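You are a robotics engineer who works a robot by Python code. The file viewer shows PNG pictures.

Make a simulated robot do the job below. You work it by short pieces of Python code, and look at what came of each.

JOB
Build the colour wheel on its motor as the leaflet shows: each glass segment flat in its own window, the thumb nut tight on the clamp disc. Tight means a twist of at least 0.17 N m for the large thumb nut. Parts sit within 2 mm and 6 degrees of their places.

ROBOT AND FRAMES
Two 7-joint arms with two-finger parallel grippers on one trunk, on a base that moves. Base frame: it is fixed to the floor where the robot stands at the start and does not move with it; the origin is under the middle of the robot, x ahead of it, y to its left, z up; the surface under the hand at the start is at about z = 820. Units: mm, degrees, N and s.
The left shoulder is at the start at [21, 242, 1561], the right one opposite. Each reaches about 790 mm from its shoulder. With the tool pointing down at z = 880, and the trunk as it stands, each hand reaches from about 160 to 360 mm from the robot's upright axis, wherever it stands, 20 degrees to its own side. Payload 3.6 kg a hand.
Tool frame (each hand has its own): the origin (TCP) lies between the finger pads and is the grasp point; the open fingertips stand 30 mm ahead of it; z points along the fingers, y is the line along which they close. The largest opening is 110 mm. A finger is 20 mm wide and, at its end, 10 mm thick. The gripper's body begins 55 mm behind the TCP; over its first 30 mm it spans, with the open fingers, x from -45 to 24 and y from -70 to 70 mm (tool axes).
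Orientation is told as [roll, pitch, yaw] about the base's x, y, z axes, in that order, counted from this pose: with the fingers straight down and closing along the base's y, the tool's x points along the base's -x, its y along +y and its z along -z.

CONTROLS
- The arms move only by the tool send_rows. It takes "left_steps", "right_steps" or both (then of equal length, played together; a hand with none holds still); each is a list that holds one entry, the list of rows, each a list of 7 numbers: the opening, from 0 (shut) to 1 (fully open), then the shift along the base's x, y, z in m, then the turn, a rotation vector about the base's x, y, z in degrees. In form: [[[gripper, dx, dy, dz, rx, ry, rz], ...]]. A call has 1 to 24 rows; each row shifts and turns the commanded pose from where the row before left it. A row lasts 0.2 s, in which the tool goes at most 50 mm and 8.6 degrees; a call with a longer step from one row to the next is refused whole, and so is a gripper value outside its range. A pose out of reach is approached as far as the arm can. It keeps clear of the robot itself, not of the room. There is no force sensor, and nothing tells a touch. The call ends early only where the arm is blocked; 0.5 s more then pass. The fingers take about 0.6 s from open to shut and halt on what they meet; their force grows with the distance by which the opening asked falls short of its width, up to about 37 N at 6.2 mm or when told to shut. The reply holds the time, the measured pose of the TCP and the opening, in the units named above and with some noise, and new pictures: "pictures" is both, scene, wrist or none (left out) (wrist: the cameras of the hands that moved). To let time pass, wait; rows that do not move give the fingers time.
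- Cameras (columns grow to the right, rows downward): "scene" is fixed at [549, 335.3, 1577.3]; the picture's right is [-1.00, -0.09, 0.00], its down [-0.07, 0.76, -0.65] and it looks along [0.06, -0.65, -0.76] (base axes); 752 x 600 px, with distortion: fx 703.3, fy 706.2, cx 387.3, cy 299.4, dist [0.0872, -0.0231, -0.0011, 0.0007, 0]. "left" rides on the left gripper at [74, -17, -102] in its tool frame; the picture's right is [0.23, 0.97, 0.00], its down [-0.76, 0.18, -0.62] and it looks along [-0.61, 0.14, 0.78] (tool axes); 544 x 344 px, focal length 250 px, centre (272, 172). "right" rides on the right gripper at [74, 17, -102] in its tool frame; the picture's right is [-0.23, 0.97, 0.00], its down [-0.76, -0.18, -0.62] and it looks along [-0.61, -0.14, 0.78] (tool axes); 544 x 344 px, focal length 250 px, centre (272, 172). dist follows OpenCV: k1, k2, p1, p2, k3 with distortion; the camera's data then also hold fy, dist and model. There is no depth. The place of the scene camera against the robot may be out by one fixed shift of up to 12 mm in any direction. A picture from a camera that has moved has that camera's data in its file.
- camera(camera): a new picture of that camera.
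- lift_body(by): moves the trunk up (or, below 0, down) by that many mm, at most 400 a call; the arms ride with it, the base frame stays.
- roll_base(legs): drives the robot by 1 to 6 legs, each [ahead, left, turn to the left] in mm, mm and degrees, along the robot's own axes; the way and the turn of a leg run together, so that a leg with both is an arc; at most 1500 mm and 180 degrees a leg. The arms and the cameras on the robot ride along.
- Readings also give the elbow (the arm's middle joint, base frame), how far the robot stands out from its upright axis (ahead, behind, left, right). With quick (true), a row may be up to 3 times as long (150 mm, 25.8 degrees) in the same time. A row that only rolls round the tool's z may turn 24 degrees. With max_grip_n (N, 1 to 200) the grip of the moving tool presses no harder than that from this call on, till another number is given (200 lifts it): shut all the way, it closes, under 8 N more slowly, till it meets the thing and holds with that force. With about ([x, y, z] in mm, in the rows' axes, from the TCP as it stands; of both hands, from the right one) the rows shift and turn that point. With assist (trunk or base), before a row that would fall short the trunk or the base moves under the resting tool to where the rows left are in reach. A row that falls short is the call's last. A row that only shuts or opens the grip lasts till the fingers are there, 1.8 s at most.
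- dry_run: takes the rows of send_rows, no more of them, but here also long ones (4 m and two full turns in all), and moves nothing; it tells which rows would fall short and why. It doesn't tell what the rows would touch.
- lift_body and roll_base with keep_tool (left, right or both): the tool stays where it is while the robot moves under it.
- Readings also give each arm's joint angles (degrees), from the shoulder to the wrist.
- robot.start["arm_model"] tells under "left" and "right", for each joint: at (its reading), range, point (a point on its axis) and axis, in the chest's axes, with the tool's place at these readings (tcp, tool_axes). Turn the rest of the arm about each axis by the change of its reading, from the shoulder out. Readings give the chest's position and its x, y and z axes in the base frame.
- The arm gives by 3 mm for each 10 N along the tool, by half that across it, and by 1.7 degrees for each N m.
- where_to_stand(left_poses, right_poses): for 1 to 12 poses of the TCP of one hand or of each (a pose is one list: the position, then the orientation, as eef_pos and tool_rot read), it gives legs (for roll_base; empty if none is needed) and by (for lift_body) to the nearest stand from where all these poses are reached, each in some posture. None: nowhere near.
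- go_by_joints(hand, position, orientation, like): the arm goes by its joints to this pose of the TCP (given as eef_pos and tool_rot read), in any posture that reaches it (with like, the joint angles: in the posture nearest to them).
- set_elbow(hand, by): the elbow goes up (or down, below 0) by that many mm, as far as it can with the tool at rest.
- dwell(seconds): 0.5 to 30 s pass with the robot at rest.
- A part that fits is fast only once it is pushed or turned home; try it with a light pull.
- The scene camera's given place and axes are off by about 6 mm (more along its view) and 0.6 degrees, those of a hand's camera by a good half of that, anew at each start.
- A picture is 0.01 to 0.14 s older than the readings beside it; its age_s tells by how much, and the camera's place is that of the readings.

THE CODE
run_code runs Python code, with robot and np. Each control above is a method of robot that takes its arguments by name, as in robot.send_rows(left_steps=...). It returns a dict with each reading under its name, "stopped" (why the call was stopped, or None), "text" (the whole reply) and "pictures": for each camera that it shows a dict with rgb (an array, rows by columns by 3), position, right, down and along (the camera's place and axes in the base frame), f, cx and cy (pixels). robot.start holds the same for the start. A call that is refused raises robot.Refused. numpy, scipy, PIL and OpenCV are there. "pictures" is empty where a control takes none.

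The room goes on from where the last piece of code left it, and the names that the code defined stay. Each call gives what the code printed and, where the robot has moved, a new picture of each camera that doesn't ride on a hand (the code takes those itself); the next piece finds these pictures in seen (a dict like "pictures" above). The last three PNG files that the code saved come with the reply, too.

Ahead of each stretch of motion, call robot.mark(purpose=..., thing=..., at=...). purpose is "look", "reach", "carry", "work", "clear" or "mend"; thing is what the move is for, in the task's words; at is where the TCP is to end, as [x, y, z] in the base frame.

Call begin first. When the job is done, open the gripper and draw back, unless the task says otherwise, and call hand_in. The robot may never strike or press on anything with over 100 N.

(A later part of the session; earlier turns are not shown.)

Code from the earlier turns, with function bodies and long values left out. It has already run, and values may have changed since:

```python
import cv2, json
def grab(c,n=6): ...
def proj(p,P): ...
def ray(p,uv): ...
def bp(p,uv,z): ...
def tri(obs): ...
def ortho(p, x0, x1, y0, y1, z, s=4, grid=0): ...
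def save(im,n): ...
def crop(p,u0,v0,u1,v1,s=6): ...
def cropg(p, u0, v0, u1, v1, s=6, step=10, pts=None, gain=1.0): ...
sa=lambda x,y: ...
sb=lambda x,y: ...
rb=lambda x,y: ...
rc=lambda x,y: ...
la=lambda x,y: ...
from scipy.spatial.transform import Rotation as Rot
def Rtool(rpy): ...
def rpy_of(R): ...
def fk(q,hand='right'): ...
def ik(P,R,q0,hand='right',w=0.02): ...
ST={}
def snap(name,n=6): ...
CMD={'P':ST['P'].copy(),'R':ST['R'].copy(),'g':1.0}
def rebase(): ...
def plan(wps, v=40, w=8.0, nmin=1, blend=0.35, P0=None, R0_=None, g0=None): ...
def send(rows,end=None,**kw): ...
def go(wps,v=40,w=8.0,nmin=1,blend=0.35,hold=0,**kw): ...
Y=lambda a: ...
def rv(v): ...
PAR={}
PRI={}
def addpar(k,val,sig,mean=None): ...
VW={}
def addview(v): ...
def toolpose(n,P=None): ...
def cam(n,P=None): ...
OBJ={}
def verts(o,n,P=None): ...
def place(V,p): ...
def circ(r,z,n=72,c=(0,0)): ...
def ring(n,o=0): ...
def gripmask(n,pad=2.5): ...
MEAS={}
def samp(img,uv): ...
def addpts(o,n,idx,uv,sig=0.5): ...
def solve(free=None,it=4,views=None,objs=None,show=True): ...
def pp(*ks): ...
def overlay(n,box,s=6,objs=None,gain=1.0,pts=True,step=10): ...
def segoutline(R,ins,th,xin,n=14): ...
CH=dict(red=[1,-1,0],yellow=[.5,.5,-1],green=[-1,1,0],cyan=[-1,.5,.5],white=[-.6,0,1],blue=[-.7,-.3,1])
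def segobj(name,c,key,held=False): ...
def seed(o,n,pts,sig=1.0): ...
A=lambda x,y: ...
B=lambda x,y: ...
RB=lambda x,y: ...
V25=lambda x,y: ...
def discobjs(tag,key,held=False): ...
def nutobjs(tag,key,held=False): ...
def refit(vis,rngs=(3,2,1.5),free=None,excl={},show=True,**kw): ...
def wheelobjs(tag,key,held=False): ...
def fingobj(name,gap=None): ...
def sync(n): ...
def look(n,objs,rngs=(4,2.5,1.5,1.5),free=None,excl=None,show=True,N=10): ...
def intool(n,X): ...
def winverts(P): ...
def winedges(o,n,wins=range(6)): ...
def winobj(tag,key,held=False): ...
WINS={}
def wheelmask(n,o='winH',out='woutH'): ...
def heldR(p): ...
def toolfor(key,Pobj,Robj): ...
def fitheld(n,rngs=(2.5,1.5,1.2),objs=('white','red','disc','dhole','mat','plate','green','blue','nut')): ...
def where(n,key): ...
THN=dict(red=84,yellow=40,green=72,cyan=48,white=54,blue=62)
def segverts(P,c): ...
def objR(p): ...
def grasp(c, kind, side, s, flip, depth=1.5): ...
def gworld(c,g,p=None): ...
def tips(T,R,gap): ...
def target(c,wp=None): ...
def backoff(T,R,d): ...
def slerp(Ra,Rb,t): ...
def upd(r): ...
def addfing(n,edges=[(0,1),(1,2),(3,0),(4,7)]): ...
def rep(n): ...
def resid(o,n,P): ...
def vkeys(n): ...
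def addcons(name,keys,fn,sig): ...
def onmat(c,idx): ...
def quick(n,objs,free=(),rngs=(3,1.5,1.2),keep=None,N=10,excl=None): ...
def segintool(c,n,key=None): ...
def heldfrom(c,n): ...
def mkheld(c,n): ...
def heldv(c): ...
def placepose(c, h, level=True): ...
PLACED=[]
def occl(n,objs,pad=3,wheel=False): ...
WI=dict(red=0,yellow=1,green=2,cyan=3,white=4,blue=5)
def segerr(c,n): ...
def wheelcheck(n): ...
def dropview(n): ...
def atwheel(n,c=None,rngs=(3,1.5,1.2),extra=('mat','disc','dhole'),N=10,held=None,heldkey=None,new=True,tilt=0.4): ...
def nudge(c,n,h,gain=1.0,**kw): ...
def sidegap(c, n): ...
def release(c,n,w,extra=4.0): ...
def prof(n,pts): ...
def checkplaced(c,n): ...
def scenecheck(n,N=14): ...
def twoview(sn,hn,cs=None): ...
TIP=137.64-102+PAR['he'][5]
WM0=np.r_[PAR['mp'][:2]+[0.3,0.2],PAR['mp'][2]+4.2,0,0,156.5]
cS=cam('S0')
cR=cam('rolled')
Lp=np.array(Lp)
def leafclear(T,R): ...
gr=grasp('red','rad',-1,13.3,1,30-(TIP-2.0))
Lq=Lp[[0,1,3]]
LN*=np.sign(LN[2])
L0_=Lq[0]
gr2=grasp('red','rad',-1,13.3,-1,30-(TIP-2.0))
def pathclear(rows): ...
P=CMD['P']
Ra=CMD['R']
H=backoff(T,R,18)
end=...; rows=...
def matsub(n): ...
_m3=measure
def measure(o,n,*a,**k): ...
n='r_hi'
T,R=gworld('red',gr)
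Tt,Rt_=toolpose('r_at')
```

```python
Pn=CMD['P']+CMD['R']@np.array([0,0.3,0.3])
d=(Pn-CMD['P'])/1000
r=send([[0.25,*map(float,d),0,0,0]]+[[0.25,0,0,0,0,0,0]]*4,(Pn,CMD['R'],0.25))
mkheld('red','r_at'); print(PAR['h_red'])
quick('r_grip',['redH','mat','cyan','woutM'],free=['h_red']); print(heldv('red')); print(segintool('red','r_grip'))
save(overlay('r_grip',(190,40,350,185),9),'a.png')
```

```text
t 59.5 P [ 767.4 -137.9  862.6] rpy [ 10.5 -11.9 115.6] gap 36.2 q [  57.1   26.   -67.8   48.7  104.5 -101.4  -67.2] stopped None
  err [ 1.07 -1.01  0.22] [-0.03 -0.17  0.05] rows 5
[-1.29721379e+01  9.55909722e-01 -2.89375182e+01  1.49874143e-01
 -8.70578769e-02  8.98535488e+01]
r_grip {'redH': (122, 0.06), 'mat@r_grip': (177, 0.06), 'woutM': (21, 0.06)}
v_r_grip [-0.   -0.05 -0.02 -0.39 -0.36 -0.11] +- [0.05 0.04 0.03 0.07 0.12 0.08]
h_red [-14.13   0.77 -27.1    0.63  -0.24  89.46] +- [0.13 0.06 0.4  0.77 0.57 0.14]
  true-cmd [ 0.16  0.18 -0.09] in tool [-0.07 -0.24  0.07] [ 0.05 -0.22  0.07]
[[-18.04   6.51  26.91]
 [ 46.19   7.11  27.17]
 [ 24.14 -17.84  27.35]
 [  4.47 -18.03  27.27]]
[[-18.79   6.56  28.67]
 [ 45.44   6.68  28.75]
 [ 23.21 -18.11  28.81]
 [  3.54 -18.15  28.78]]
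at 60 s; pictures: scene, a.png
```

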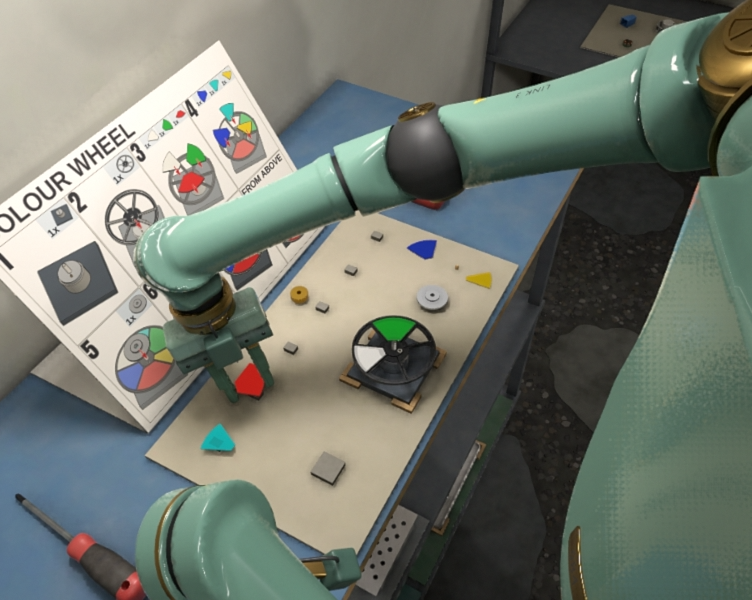

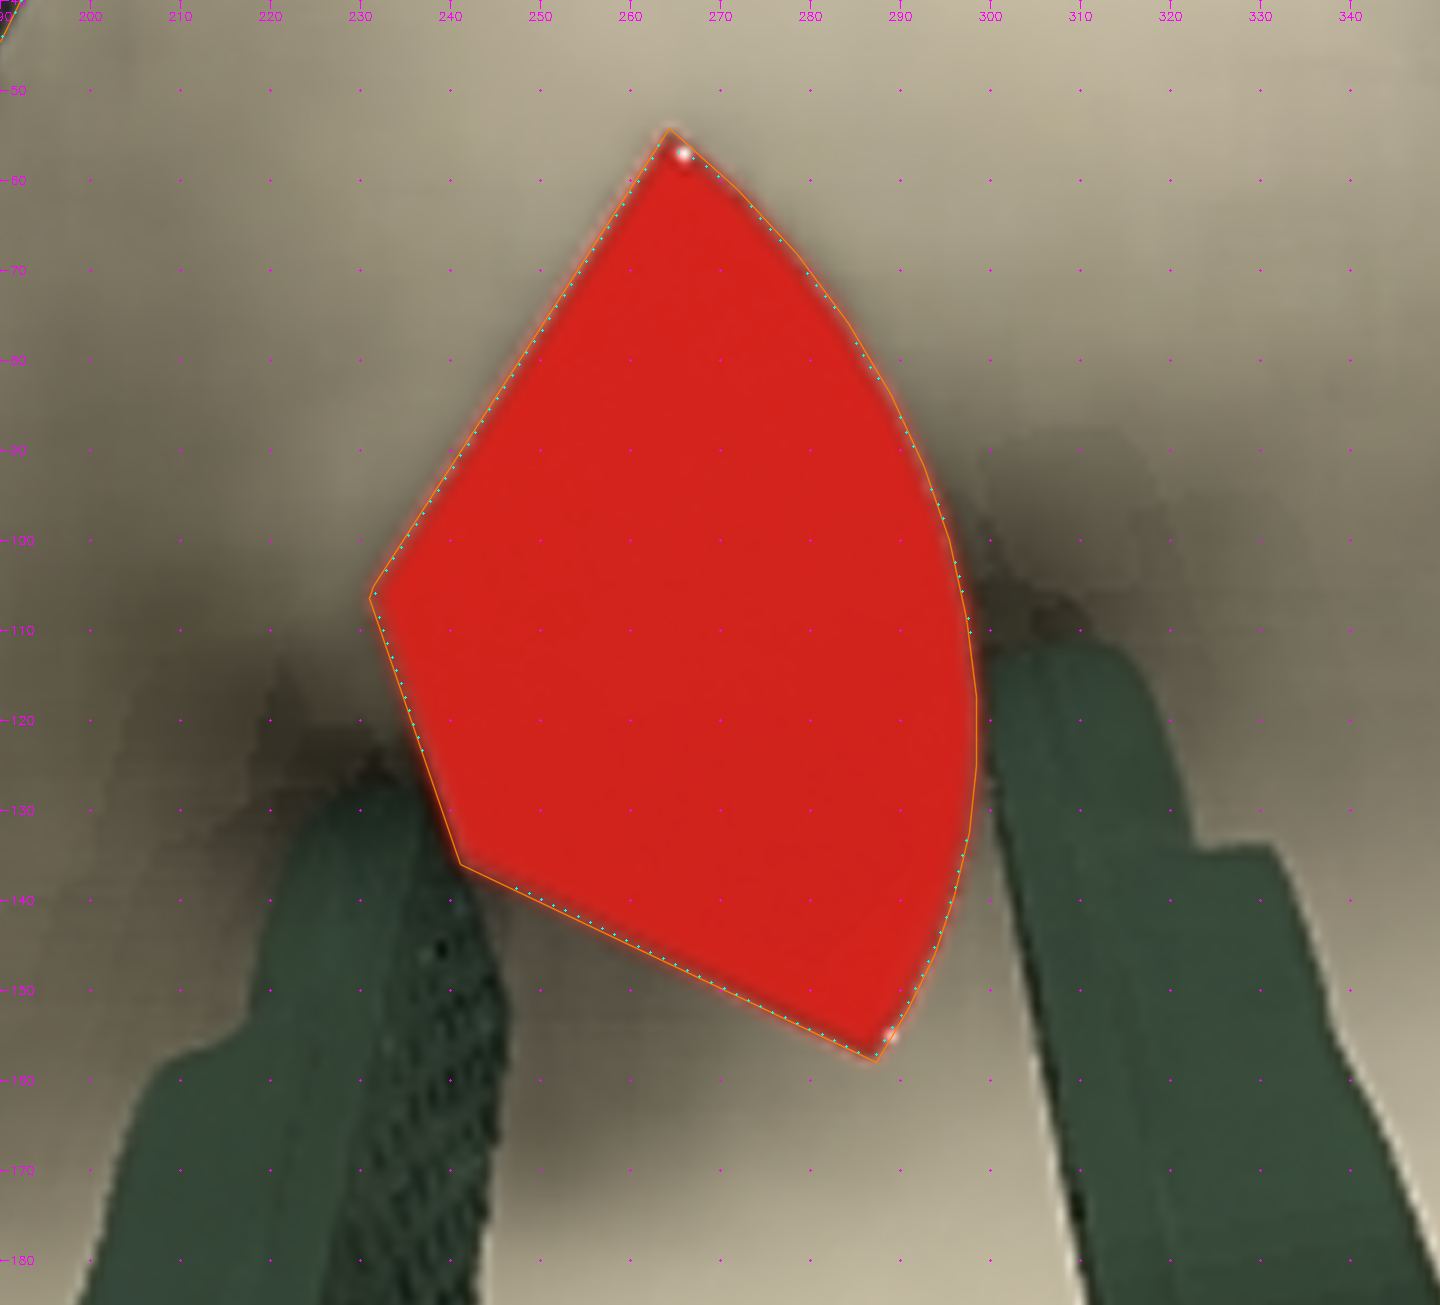

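```python
def pinheld(c,n,z,tilt=(0,0)):
    addpar('bh_'+c,[0.1,0],[.3,.3]); OBJ[c+'H']['bias']='bh_'+c; OBJ[c+'H']['keys']=['h_'+c,'sg','g_'+c,'bh_'+c]
    PRI['h_'+c][0][:]=PAR['h_'+c]; PRI['h_'+c][0][2:5]=[z,*tilt]; PRI['h_'+c][1][:]=[2,2,.25,.4,.4,2]
    solve(it=3,free=['h_'+c,'bh_'+c],views=[n],objs=[c+'H'],show=False); pp('h_'+c,'bh_'+c)
    PRI['h_'+c][0][:]=PAR['h_'+c]; PRI['h_'+c][1][:]=[.1,.08,.05,.15,.15,.15]; MEAS.pop((c+'H',n))
pinheld('red','r_grip',-28.6)
sync('r_grip')
T,R=placepose('red',3); print(T,rpy_of(R))
robot.mark(purpose='carry',thing='red glass segment',at=[float(x) for x in placepose('red',0)[0]])
P=CMD['P']; Ra=CMD['R']; out=objR(target('red'))[:,0]
rows,end=plan([(backoff(P,Ra,20),Ra,None,12),(np.array([715,-145,922.]),slerp(Ra,R,0.35),None),(T+out*2+[0,0,25],R,None),(T+out*1+[0,0,10],R,None,10),(T,R,None,5)],v=30,w=8.3)
pathclear(rows); print(robot.dry_run(right_steps=[rows])['text'])
r=send(rows+[[end[2],0,0,0,0,0,0]],end)
for p in PLACED: PAR['m_'+p]=target(p); 
def atw(n,c):
    v=snap(n,10); addview(v); atwheel(n,c,new=False); return sidegap(c,n)
for p in THN:   # placed glass rides with the wheel
    addpar('d_'+p,[0,0,0],[.4,.4,.6]); addpar('bm_'+p,[0,0],[.4,.4])
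def ride(p):
    OBJ[p+'M']=dict(keys=['wm','d_'+p,'bm_'+p],bias='bm_'+p,chan=CH[p],pol=-1,thr=20,fn=lambda P:place(segverts(P,p)[:17]@rv([0,0,P['d_'+p][2]]).T+[*P['d_'+p][:2],0],target(p,P['wm'])))
def atwheel(n,c=None,rngs=(3,1.5,1.2),extra=('mat','disc','dhole'),N=10,held=None,heldkey=None,new=True,tilt=0.4):
    if new: v=snap(n,N); addview(v)
    for k in [k for k in MEAS if k[0].endswith('M') and k[1]!=n]: del MEAS[k]
    PRI['wm']=(WM0.copy(),np.array([.4,.4,.4,tilt,tilt,1.5]))
    WINS[n]=[WI[k] for k in WI if k not in PLACED]
    held=[c+'H'] if c else (held or []); hk=['h_'+c,'bh_'+c] if c else (heldkey or [])
    for p in PLACED: ride(p)
    for rng in rngs:
        for o in held: measure(o,n,min(rng,2))
        k1=occl(n,held[:1]+['shaftM']); k2=wheelmask(n,'winM','woutM'); k3=occl(n,[p+'M' for p in PLACED])
        for o in ['woutM','wringM']: measure(o,n,rng if o=='woutM' else 1.5,keep=k1)
        if WINS[n]: measure('winM',n,min(rng,2),keep=k1)
        for p in PLACED: measure(p+'M',n,rng,keep=k1,sig=0.45)
        for o in ('plate',)+tuple(extra): measure(o,n,min(rng,2),keep=lambda Q:k1(Q)&k2(Q)&k3(Q))
        solve(it=2,free=['v_'+n]+hk+(['wm']+['d_'+p for p in PLACED]+['bm_'+p for p in PLACED] if rng!=rngs[0] else []),views=[n],show=False)
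    rep(n); pp('v_'+n,*hk); print('  wheel moved',(PAR['wm']-WM0).round(2),{p:PAR['d_'+p].round(2).tolist() for p in PLACED}); T,R=toolpose(n); print('  true-cmd',(T-CMD['P']).round(2),Rot.from_matrix(R@CMD['R'].T).as_rotvec(degrees=True).round(2))
    if c: segerr(c,n)
e=atw('r_over','red')
save(overlay('r_over',(130,10,370,215),6,gain=1.3),'a.png')
```

```text
h_red [-1.348e+01  6.200e-01 -2.858e+01  1.700e-01 -4.000e-02  8.947e+01] +- [0.12 0.05 0.24 0.36 0.33 0.14]
bh_red [-0.15  0.  ] +- [0.09 0.3 ]
  sync r_grip true-cmd [ 0.16  0.18 -0.09] [ 0.05 -0.22  0.07]
[ 560.97862056 -164.10900814  900.37132542] [-1.89507655e-02  5.72426800e-03  6.68443175e+01]
leaflet 25.0 tip z [833, 844, 860, 878, 888, 890, 891, 893, 894, 893, 885, 878, 873, 870]
every row is in reach
t 62.8 P [ 562.3 -164.9  901. ] rpy [ 0.3  0.1 67.1] gap 36.2 q [ 41.2  66.1 -76.8 123.1  78.4 -86.6  18.2] stopped None
  err [ 1.32 -0.79  0.63] [0.04 0.33 0.26] rows 15
r_over {'redH': (120, 0.08), 'woutM': (153, 0.1), 'wringM': (7, 0.11), 'winM': (98, 0.1), 'whiteM': (50, 0.05), 'greenM': (123, 0.08), 'plate': (44, 0.21), 'mat@r_over': (166, 0.06)}
v_r_over [-0.    0.04  0.02  0.01 -0.74  1.09] +- [0.05 0.03 0.04 0.06 0.08 0.11]
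h_red [-1.351e+01  6.700e-01 -2.858e+01  2.200e-01 -5.000e-02  8.953e+01] +- [0.05 0.03 0.05 0.15 0.14 0.1 ]
bh_red [-0.22  0.  ] +- [0.06 0.3 ]
  wheel moved [-0.22 -0.66  0.47 -0.22  0.   -0.17] {'white': [-0.1, 0.06, 0.16], 'green': [-0.36, -0.13, 0.43]}
  true-cmd [ 0.49 -0.96  1.17] [0.03 0.32 0.17]
  corners off (window frame: out, ccw, up) [[-0.62, 0.08, 6.44], [-0.87, 0.08, 6.28], [-0.78, -0.01, 6.08], [-0.7, -0.01, 6.13]]
  tips above wheel [4.1 4.2 4.1 4.2 3.9 3.8 3.9 3.8]
  encroach {'ccw': 0.64, 'cw': 0.48, 'out': -0.53, 'hub': 0.74}
at 63 s; pictures: scene, a.png
```

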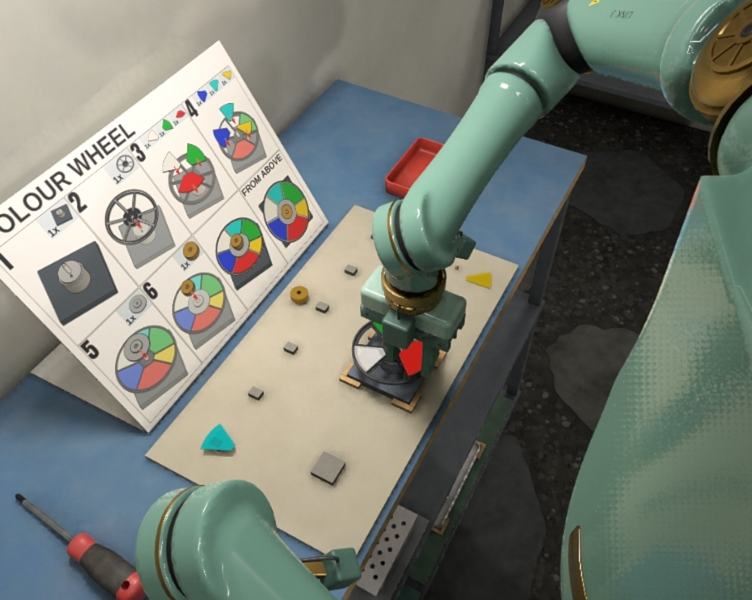

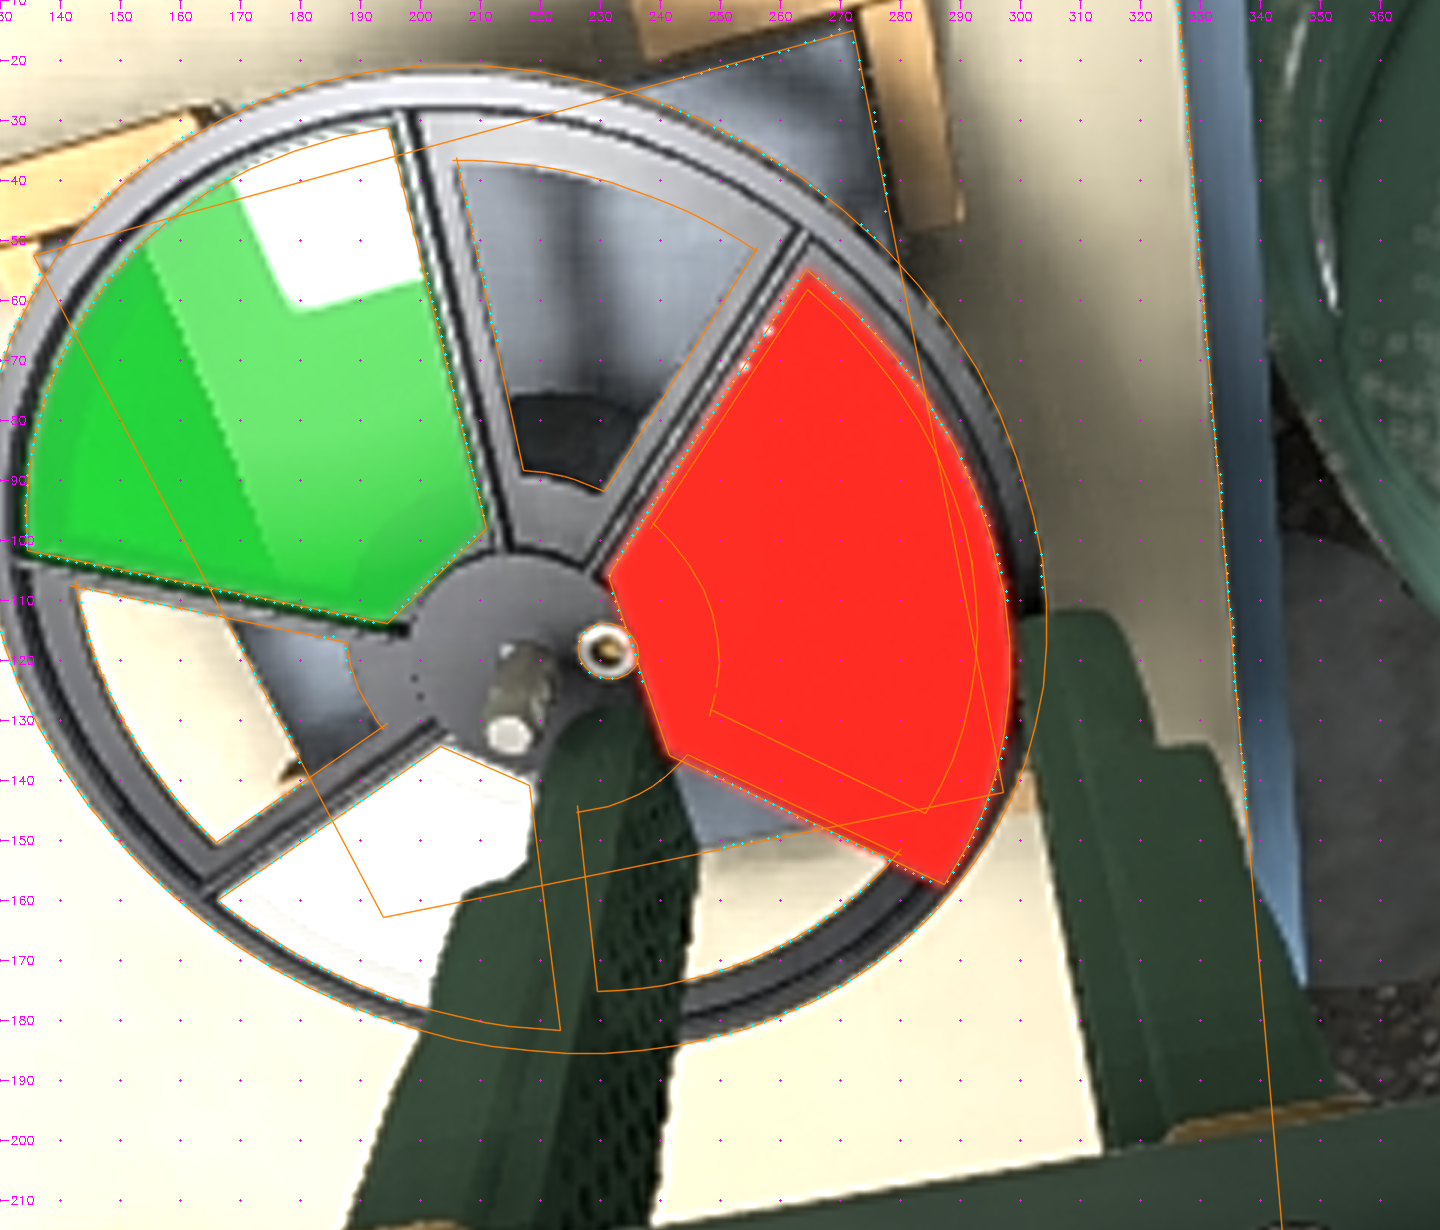

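```python
DRIFT=np.array([-0.65,0.5,0.3])
d=nudge('red','r_over',0.6)-DRIFT; print(d)
r=go([(CMD['P']+d,None,None)],v=2.5,blend=0.01,hold=1)
e=atw('r_down','red'); print(toolpose('r_down')[0]-toolpose('r_over')[0])
S3=scenecheck('S3')
T,R=toolpose('r_down'); VV=verts('redH','r_down'); OBJ['tmp']=dict(keys=[],fn=lambda P:VV)
save(overlay('S3',(345,325,440,395),14,objs=['tmp','whiteM'],pts=False),'a.png')
```

```text
shift [-0.66  0.32 -3.21]
[-0.00912823 -0.17574277 -3.51319512]
t 63.5 P [ 561.7 -166.3  899.1] rpy [ 0.2  0.1 67.1] gap 36.2 q [ 40.8  65.9 -76.9 122.7  77.8 -86.1  18. ] stopped None
  err [ 0.73 -2.02  2.24] [-0.    0.24  0.26] rows 3
r_down {'redH': (121, 0.08), 'woutM': (166, 0.1), 'wringM': (5, 0.1), 'winM': (103, 0.09), 'whiteM': (52, 0.07), 'greenM': (129, 0.09), 'plate': (42, 0.21), 'mat@r_down': (162, 0.06)}
v_r_down [ 0.02  0.05  0.02  0.56 -0.29  0.42] +- [0.05 0.03 0.04 0.06 0.08 0.11]
h_red [-1.345e+01  6.500e-01 -2.857e+01  2.000e-01 -5.000e-02  8.951e+01] +- [0.05 0.03 0.05 0.15 0.14 0.1 ]
bh_red [-0.29  0.  ] +- [0.05 0.3 ]
  wheel moved [-0.11 -0.58  0.47 -0.19  0.03 -0.19] {'white': [-0.09, 0.08, 0.13], 'green': [-0.37, -0.13, 0.39]}
  true-cmd [ 0.14 -0.77  1.67] [0.02 0.33 0.21]
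  corners off (window frame: out, ccw, up) [[-0.22, 0.27, 3.4], [-0.51, 0.27, 3.27], [-0.41, 0.16, 3.08], [-0.32, 0.16, 3.12]]
  tips above wheel [1.1 1.1 1.1 1.2 0.9 0.8 0.9 0.8]
  encroach {'ccw': 0.54, 'cw': 0.1, 'out': -0.21, 'hub': 0.37}
[-0.35587021  0.01651143 -3.0104823 ]
at 64 s; pictures: scene, a.png
```

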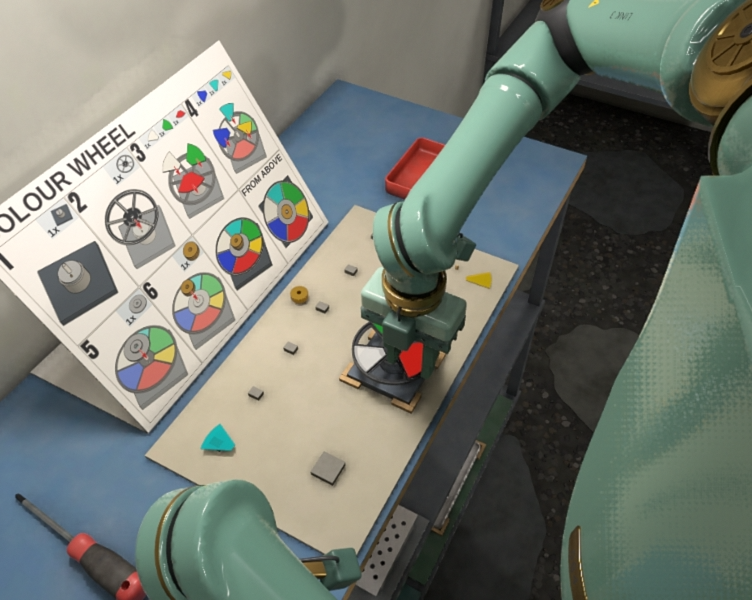

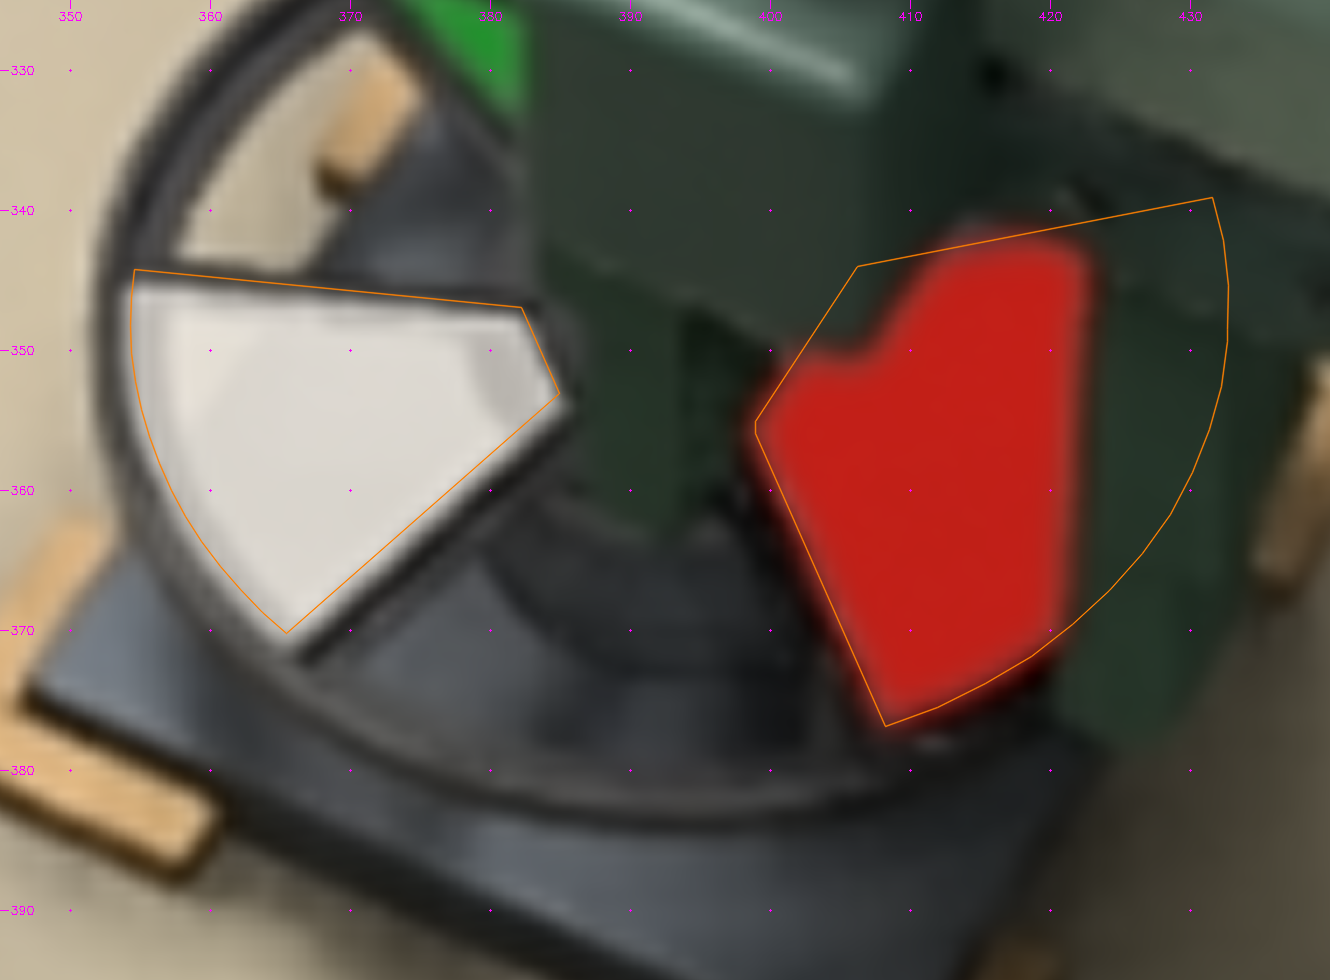

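```python
def verts(o,n,P=None):
    P=PAR if P is None else P; V=OBJ[o]['fn'](P)
    if OBJ[o].get('held'):
        T,R=toolpose(VW[n].get('hv',n),P); V=V@R.T+T
    return V
def vkeys(n):
    if n is None: return []
    if 'dist' in VW[n]: return ['sc']+(['v_'+VW[n]['hv']] if 'hv' in VW[n] else [])
    return ['he','v_'+n]
def scenemask(sn,pad=2):
    hv=VW[sn]['hv']; c=cam(sn); T,R=toolpose(hv); h=VW[hv]['gap']/2; m=np.zeros(VW[sn]['rgb'].shape[:2],np.uint8)
    boxes=[(-45,24,-h-35,h+35,-90,-55),(-24,24,-62,62,-140,-55),(-50,50,-50,50,-260,-120),(30,100,-5,40,-150,-85)]
    for s in (1,-1): boxes+=[(-10,10,s*h,s*(h+10),0,31),(-10,10,s*h,s*(h+14),-55,4)]
    for b in boxes:
        V=np.array([[x,y,z] for x in b[:2] for y in b[2:4] for z in b[4:]]); cv2.fillConvexPoly(m,cv2.convexHull(np.round(proj(c,V@R.T+T)).astype(np.int32)),1)
    m=cv2.dilate(m,np.ones((2*pad+1,2*pad+1),np.uint8))
    return lambda Q: m[Q[:,1].round().astype(int),Q[:,0].round().astype(int)]==0
def joint(sn,n,c=None,held=None,hk=None):
    VW[sn]['hv']=n; held=[c+'H'] if c else held; hk=['h_'+c,'bh_'+c] if c else hk
    if c: PRI['h_'+c][1][:3]=[.3,.15,.4]
    for rng in (1.5,1.2):
        k0=scenemask(sn); k1=occl(sn,held[:1]+['shaftM'],2)
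        for o in held: measure(o,sn,rng,keep=k0,sig=0.25)
        for p in PLACED: measure(p+'M',sn,rng,keep=lambda Q:k0(Q)&k1(Q),sig=0.25)
        measure('woutM',sn,rng,keep=lambda Q:k0(Q)&k1(Q),sig=0.5)
        solve(it=2,free=['v_'+n,'wm']+hk+['d_'+p for p in PLACED]+['bm_'+p for p in PLACED],views=[n,sn],show=False)
    rep(sn); pp(*hk); print('  wheel moved',(PAR['wm']-WM0).round(2))
    if c: segerr(c,n); return sidegap(c,n)
e=joint('S3','r_down','red')
save(overlay('S3',(345,325,440,395),14),'a.png')
```

```text
S3 {'redH': (16, 0.03), 'whiteM': (47, 0.11), 'woutM': (27, 0.18)}
h_red [-1.350e+01  6.500e-01 -2.843e+01  2.100e-01 -6.000e-02  8.949e+01] +- [0.13 0.05 0.29 0.15 0.14 0.1 ]
bh_red [-0.26  0.04] +- [0.09 0.16]
  wheel moved [ 0.11 -0.17 -0.07 -0.34  0.01 -0.15]
  corners off (window frame: out, ccw, up) [[-0.11, 0.49, 3.86], [-0.4, 0.49, 3.6], [-0.3, 0.37, 3.46], [-0.21, 0.37, 3.54]]
  tips above wheel [1.3 1.4 1.4 1.4 1.1 1.1 1.2 1.1]
  encroach {'ccw': 0.63, 'cw': -0.14, 'out': 0.01, 'hub': 0.25}
at 64 s; pictures: a.png
```

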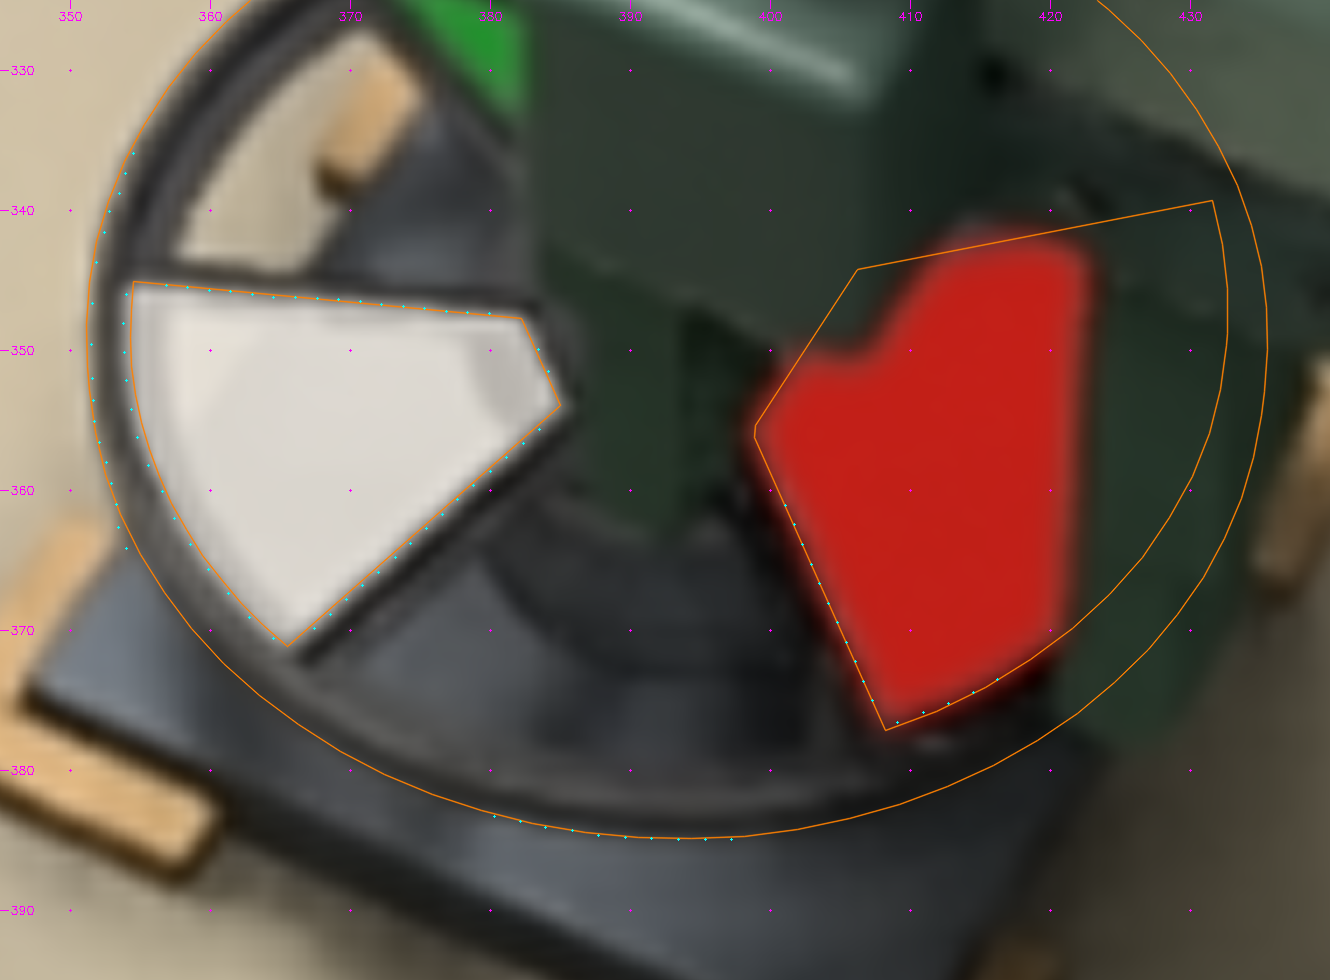

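```python
d=nudge('red','r_down',0.5)
r=go([(CMD['P']+d,None,None)],v=2.5,blend=0.01,hold=1)
def both(n,c):
    global e
    import io,contextlib
    with contextlib.redirect_stdout(io.StringIO()): atw(n,c)
    scenecheck('S'+n); return joint('S'+n,n,c)
e=both('r_down2','red')
def showplaced(c,n,box):
    if c not in PLACED: PLACED.append(c)
    atwheel(n,new=False); save(overlay(n,box,9,objs=[c+'T'],gain=1.3,pts=False),'a.png')
if e<0.55:
    robot.mark(purpose='clear',thing='red glass segment',at=[float(x) for x in CMD['P']+[0,0,25]])
    release('red','r_rel',36.2,3.8); showplaced('red','r_rel',(190,35,330,175))
```

```text
shift [-0.05  0.49 -0.56]
t 64.1 P [ 560.9 -164.1  897. ] rpy [ 0.2  0.1 67.1] gap 36.2 q [ 40.7  65.8 -77.  122.7  77.6 -86.1  18.1] stopped None
  err [-0.02 -0.31  0.7 ] [-0.    0.24  0.26] rows 2
Sr_down2 {'redH': (16, 0.03), 'whiteM': (46, 0.13), 'woutM': (28, 0.2)}
h_red [-1.349e+01  6.500e-01 -2.847e+01  1.900e-01 -5.000e-02  8.948e+01] +- [0.13 0.05 0.29 0.15 0.14 0.1 ]
bh_red [-0.28 -0.02] +- [0.09 0.15]
  wheel moved [ 0.11 -0.26 -0.08 -0.39  0.05 -0.12]
  corners off (window frame: out, ccw, up) [[0.53, 0.53, 3.18], [0.28, 0.53, 2.92], [0.37, 0.44, 2.8], [0.44, 0.44, 2.88]]
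  tips above wheel [0.7 0.7 0.8 0.8 0.5 0.4 0.6 0.5]
  encroach {'ccw': 0.21, 'cw': -0.62, 'out': 0.56, 'hub': -0.41}
at 64 s; pictures: scene
```

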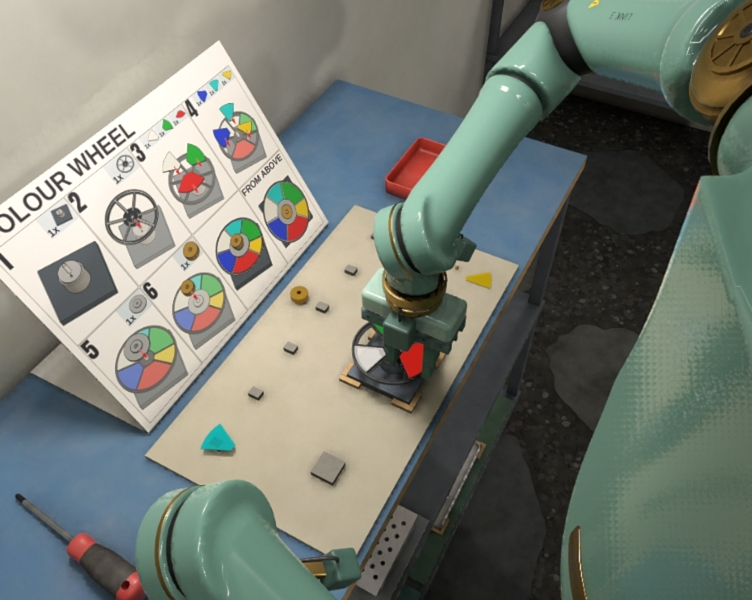

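```python
robot.mark(purpose='clear',thing='red glass segment',at=[float(x) for x in CMD['P']+[0,0,25]])
release('red','r_rel',36.2,3.8); showplaced('red','r_rel',(190,35,330,175))
for s in (1,-1):
    for f in (1,-1):
        g=grasp('blue','edge',s,0,f,0.9); T,R=gworld('blue',g); T2,R2=gworld('blue',g,target('blue')); print(s,f,T.round(0),rpy_of(R)[2].round(0),rpy_of(R2)[2].round(0))
```

```text
t 65.1 P [ 560.9 -164.   896.9] rpy [ 0.2  0.1 67.1] gap 39.9 q [ 40.7  65.8 -77.  122.7  77.6 -86.1  18.1] stopped None
  err [-0.02 -0.21  0.6 ] [-0.    0.24  0.26] rows 3
r_rel {'woutM': (180, 0.09), 'wringM': (10, 0.1), 'winM': (129, 0.12), 'whiteM': (52, 0.08), 'greenM': (129, 0.09), 'redM': (134, 0.07), 'plate': (42, 0.27), 'mat@r_rel': (153, 0.04)}
v_r_rel [ 0.02  0.02  0.03  0.01 -0.58  0.35] +- [0.05 0.03 0.05 0.06 0.08 0.11]
  wheel moved [ 0.02 -0.63  0.48 -0.08  0.04 -0.42] {'white': [-0.25, 0.03, 0.24], 'green': [-0.44, -0.24, 0.46], 'red': [-0.53, 0.1, -0.04]}
  true-cmd [-0.47 -0.9   1.58] [-0.05  0.32  0.19]
1 1 [ 551. -410.  856.] -35.0 114.0
1 -1 [ 551. -410.  856.] 145.0 -66.0
-1 1 [ 563. -405.  856.] 83.0 -128.0
-1 -1 [ 563. -405.  856.] -97.0 52.0
at 65 s; pictures: scene, a.png
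```

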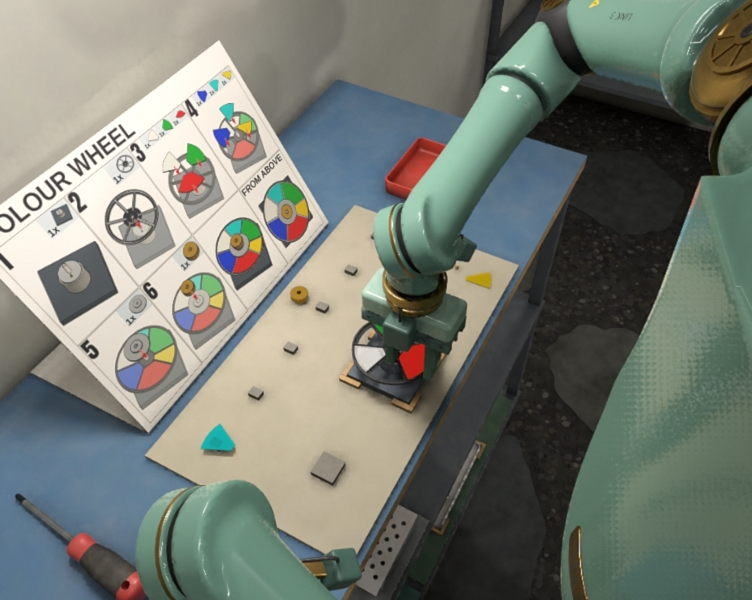

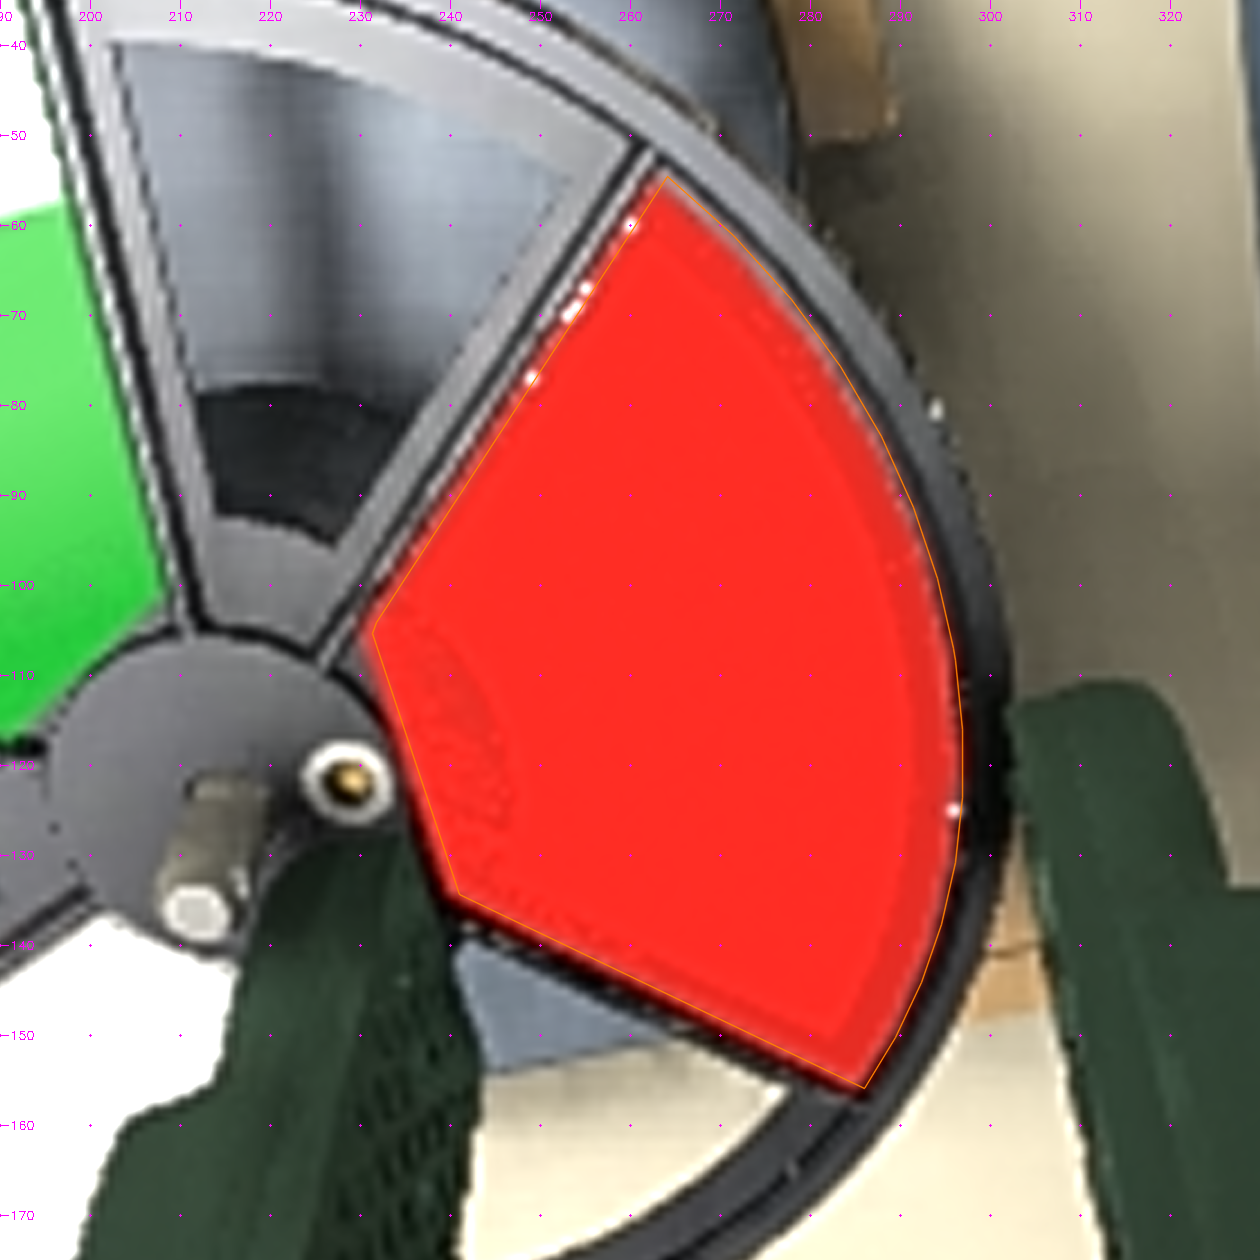

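```python
for k in [k for k in MEAS if k[0].endswith('M') or k[0].endswith('H') and k[0][:-1] in THN]: del MEAS[k]
sync('r_rel')
gb=grasp('blue','edge',-1,1,1,30-(TIP-1.8)); T,R=gworld('blue',gb); R=Y(rpy_of(R)[2]); print(T,gb[2])
robot.mark(purpose='reach',thing='blue glass segment',at=[float(x) for x in T])
P=CMD['P']; Ra=CMD['R']; H=backoff(T,R,16)
rows,end=plan([(P+[0,0,27],Ra,None,11),(np.array([562,-290,924.]),slerp(Ra,R,0.6),46/110),(H+[0,8,14],R,49/110),(H,R,49/110,12)],v=40,w=8.3)
pathclear(rows); print(robot.dry_run(right_steps=[rows])['text'])
r=send(rows+[[end[2],0,0,0,0,0,0]],end)
quick('b_hi',['blue','mat','yellow','disc','dhole','nhole'])
save(overlay('b_hi',(0,0,544,215),2.9),'b.png')
S4=scenecheck('S4'); save(overlay('S4',(340,305,450,400),12,objs=['whiteT','greenT','redT'],pts=False),'a.png')
```

```text
sync r_rel true-cmd [-0.47 -0.9   1.58] [-0.05  0.32  0.19]
[ 562.59154878 -406.02553311  855.72756115] 41.60342473271494
leaflet 118.0 tip z [873, 884, 893, 894, 894, 893, 883, 871, 857, 847, 842]
every row is in reach
t 67.9 P [ 564.8 -407.   871.2] rpy [-0.3  0.1 82.6] gap 49.8 q [ 34.6  82.7 -73.8  91.5  95.  -56.  -56.5] stopped None
  err [ 2.21 -0.97 -0.53] [-0.14 -0.28 -0.06] rows 12
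b_hi {'blue': (119, 0.3), 'mat@b_hi': (502, 0.35), 'yellow': (87, 0.16)}
v_b_hi [-0.06  0.    0.22  0.33 -0.38  0.48] +- [0.05 0.03 0.02 0.06 0.05 0.06]
  true-cmd [ 2.14  0.26 -0.67] in tool [-0.53 -2.08  0.68] [-0.07 -0.26  0.02]
at 68 s; pictures: scene, b.png, a.png
```

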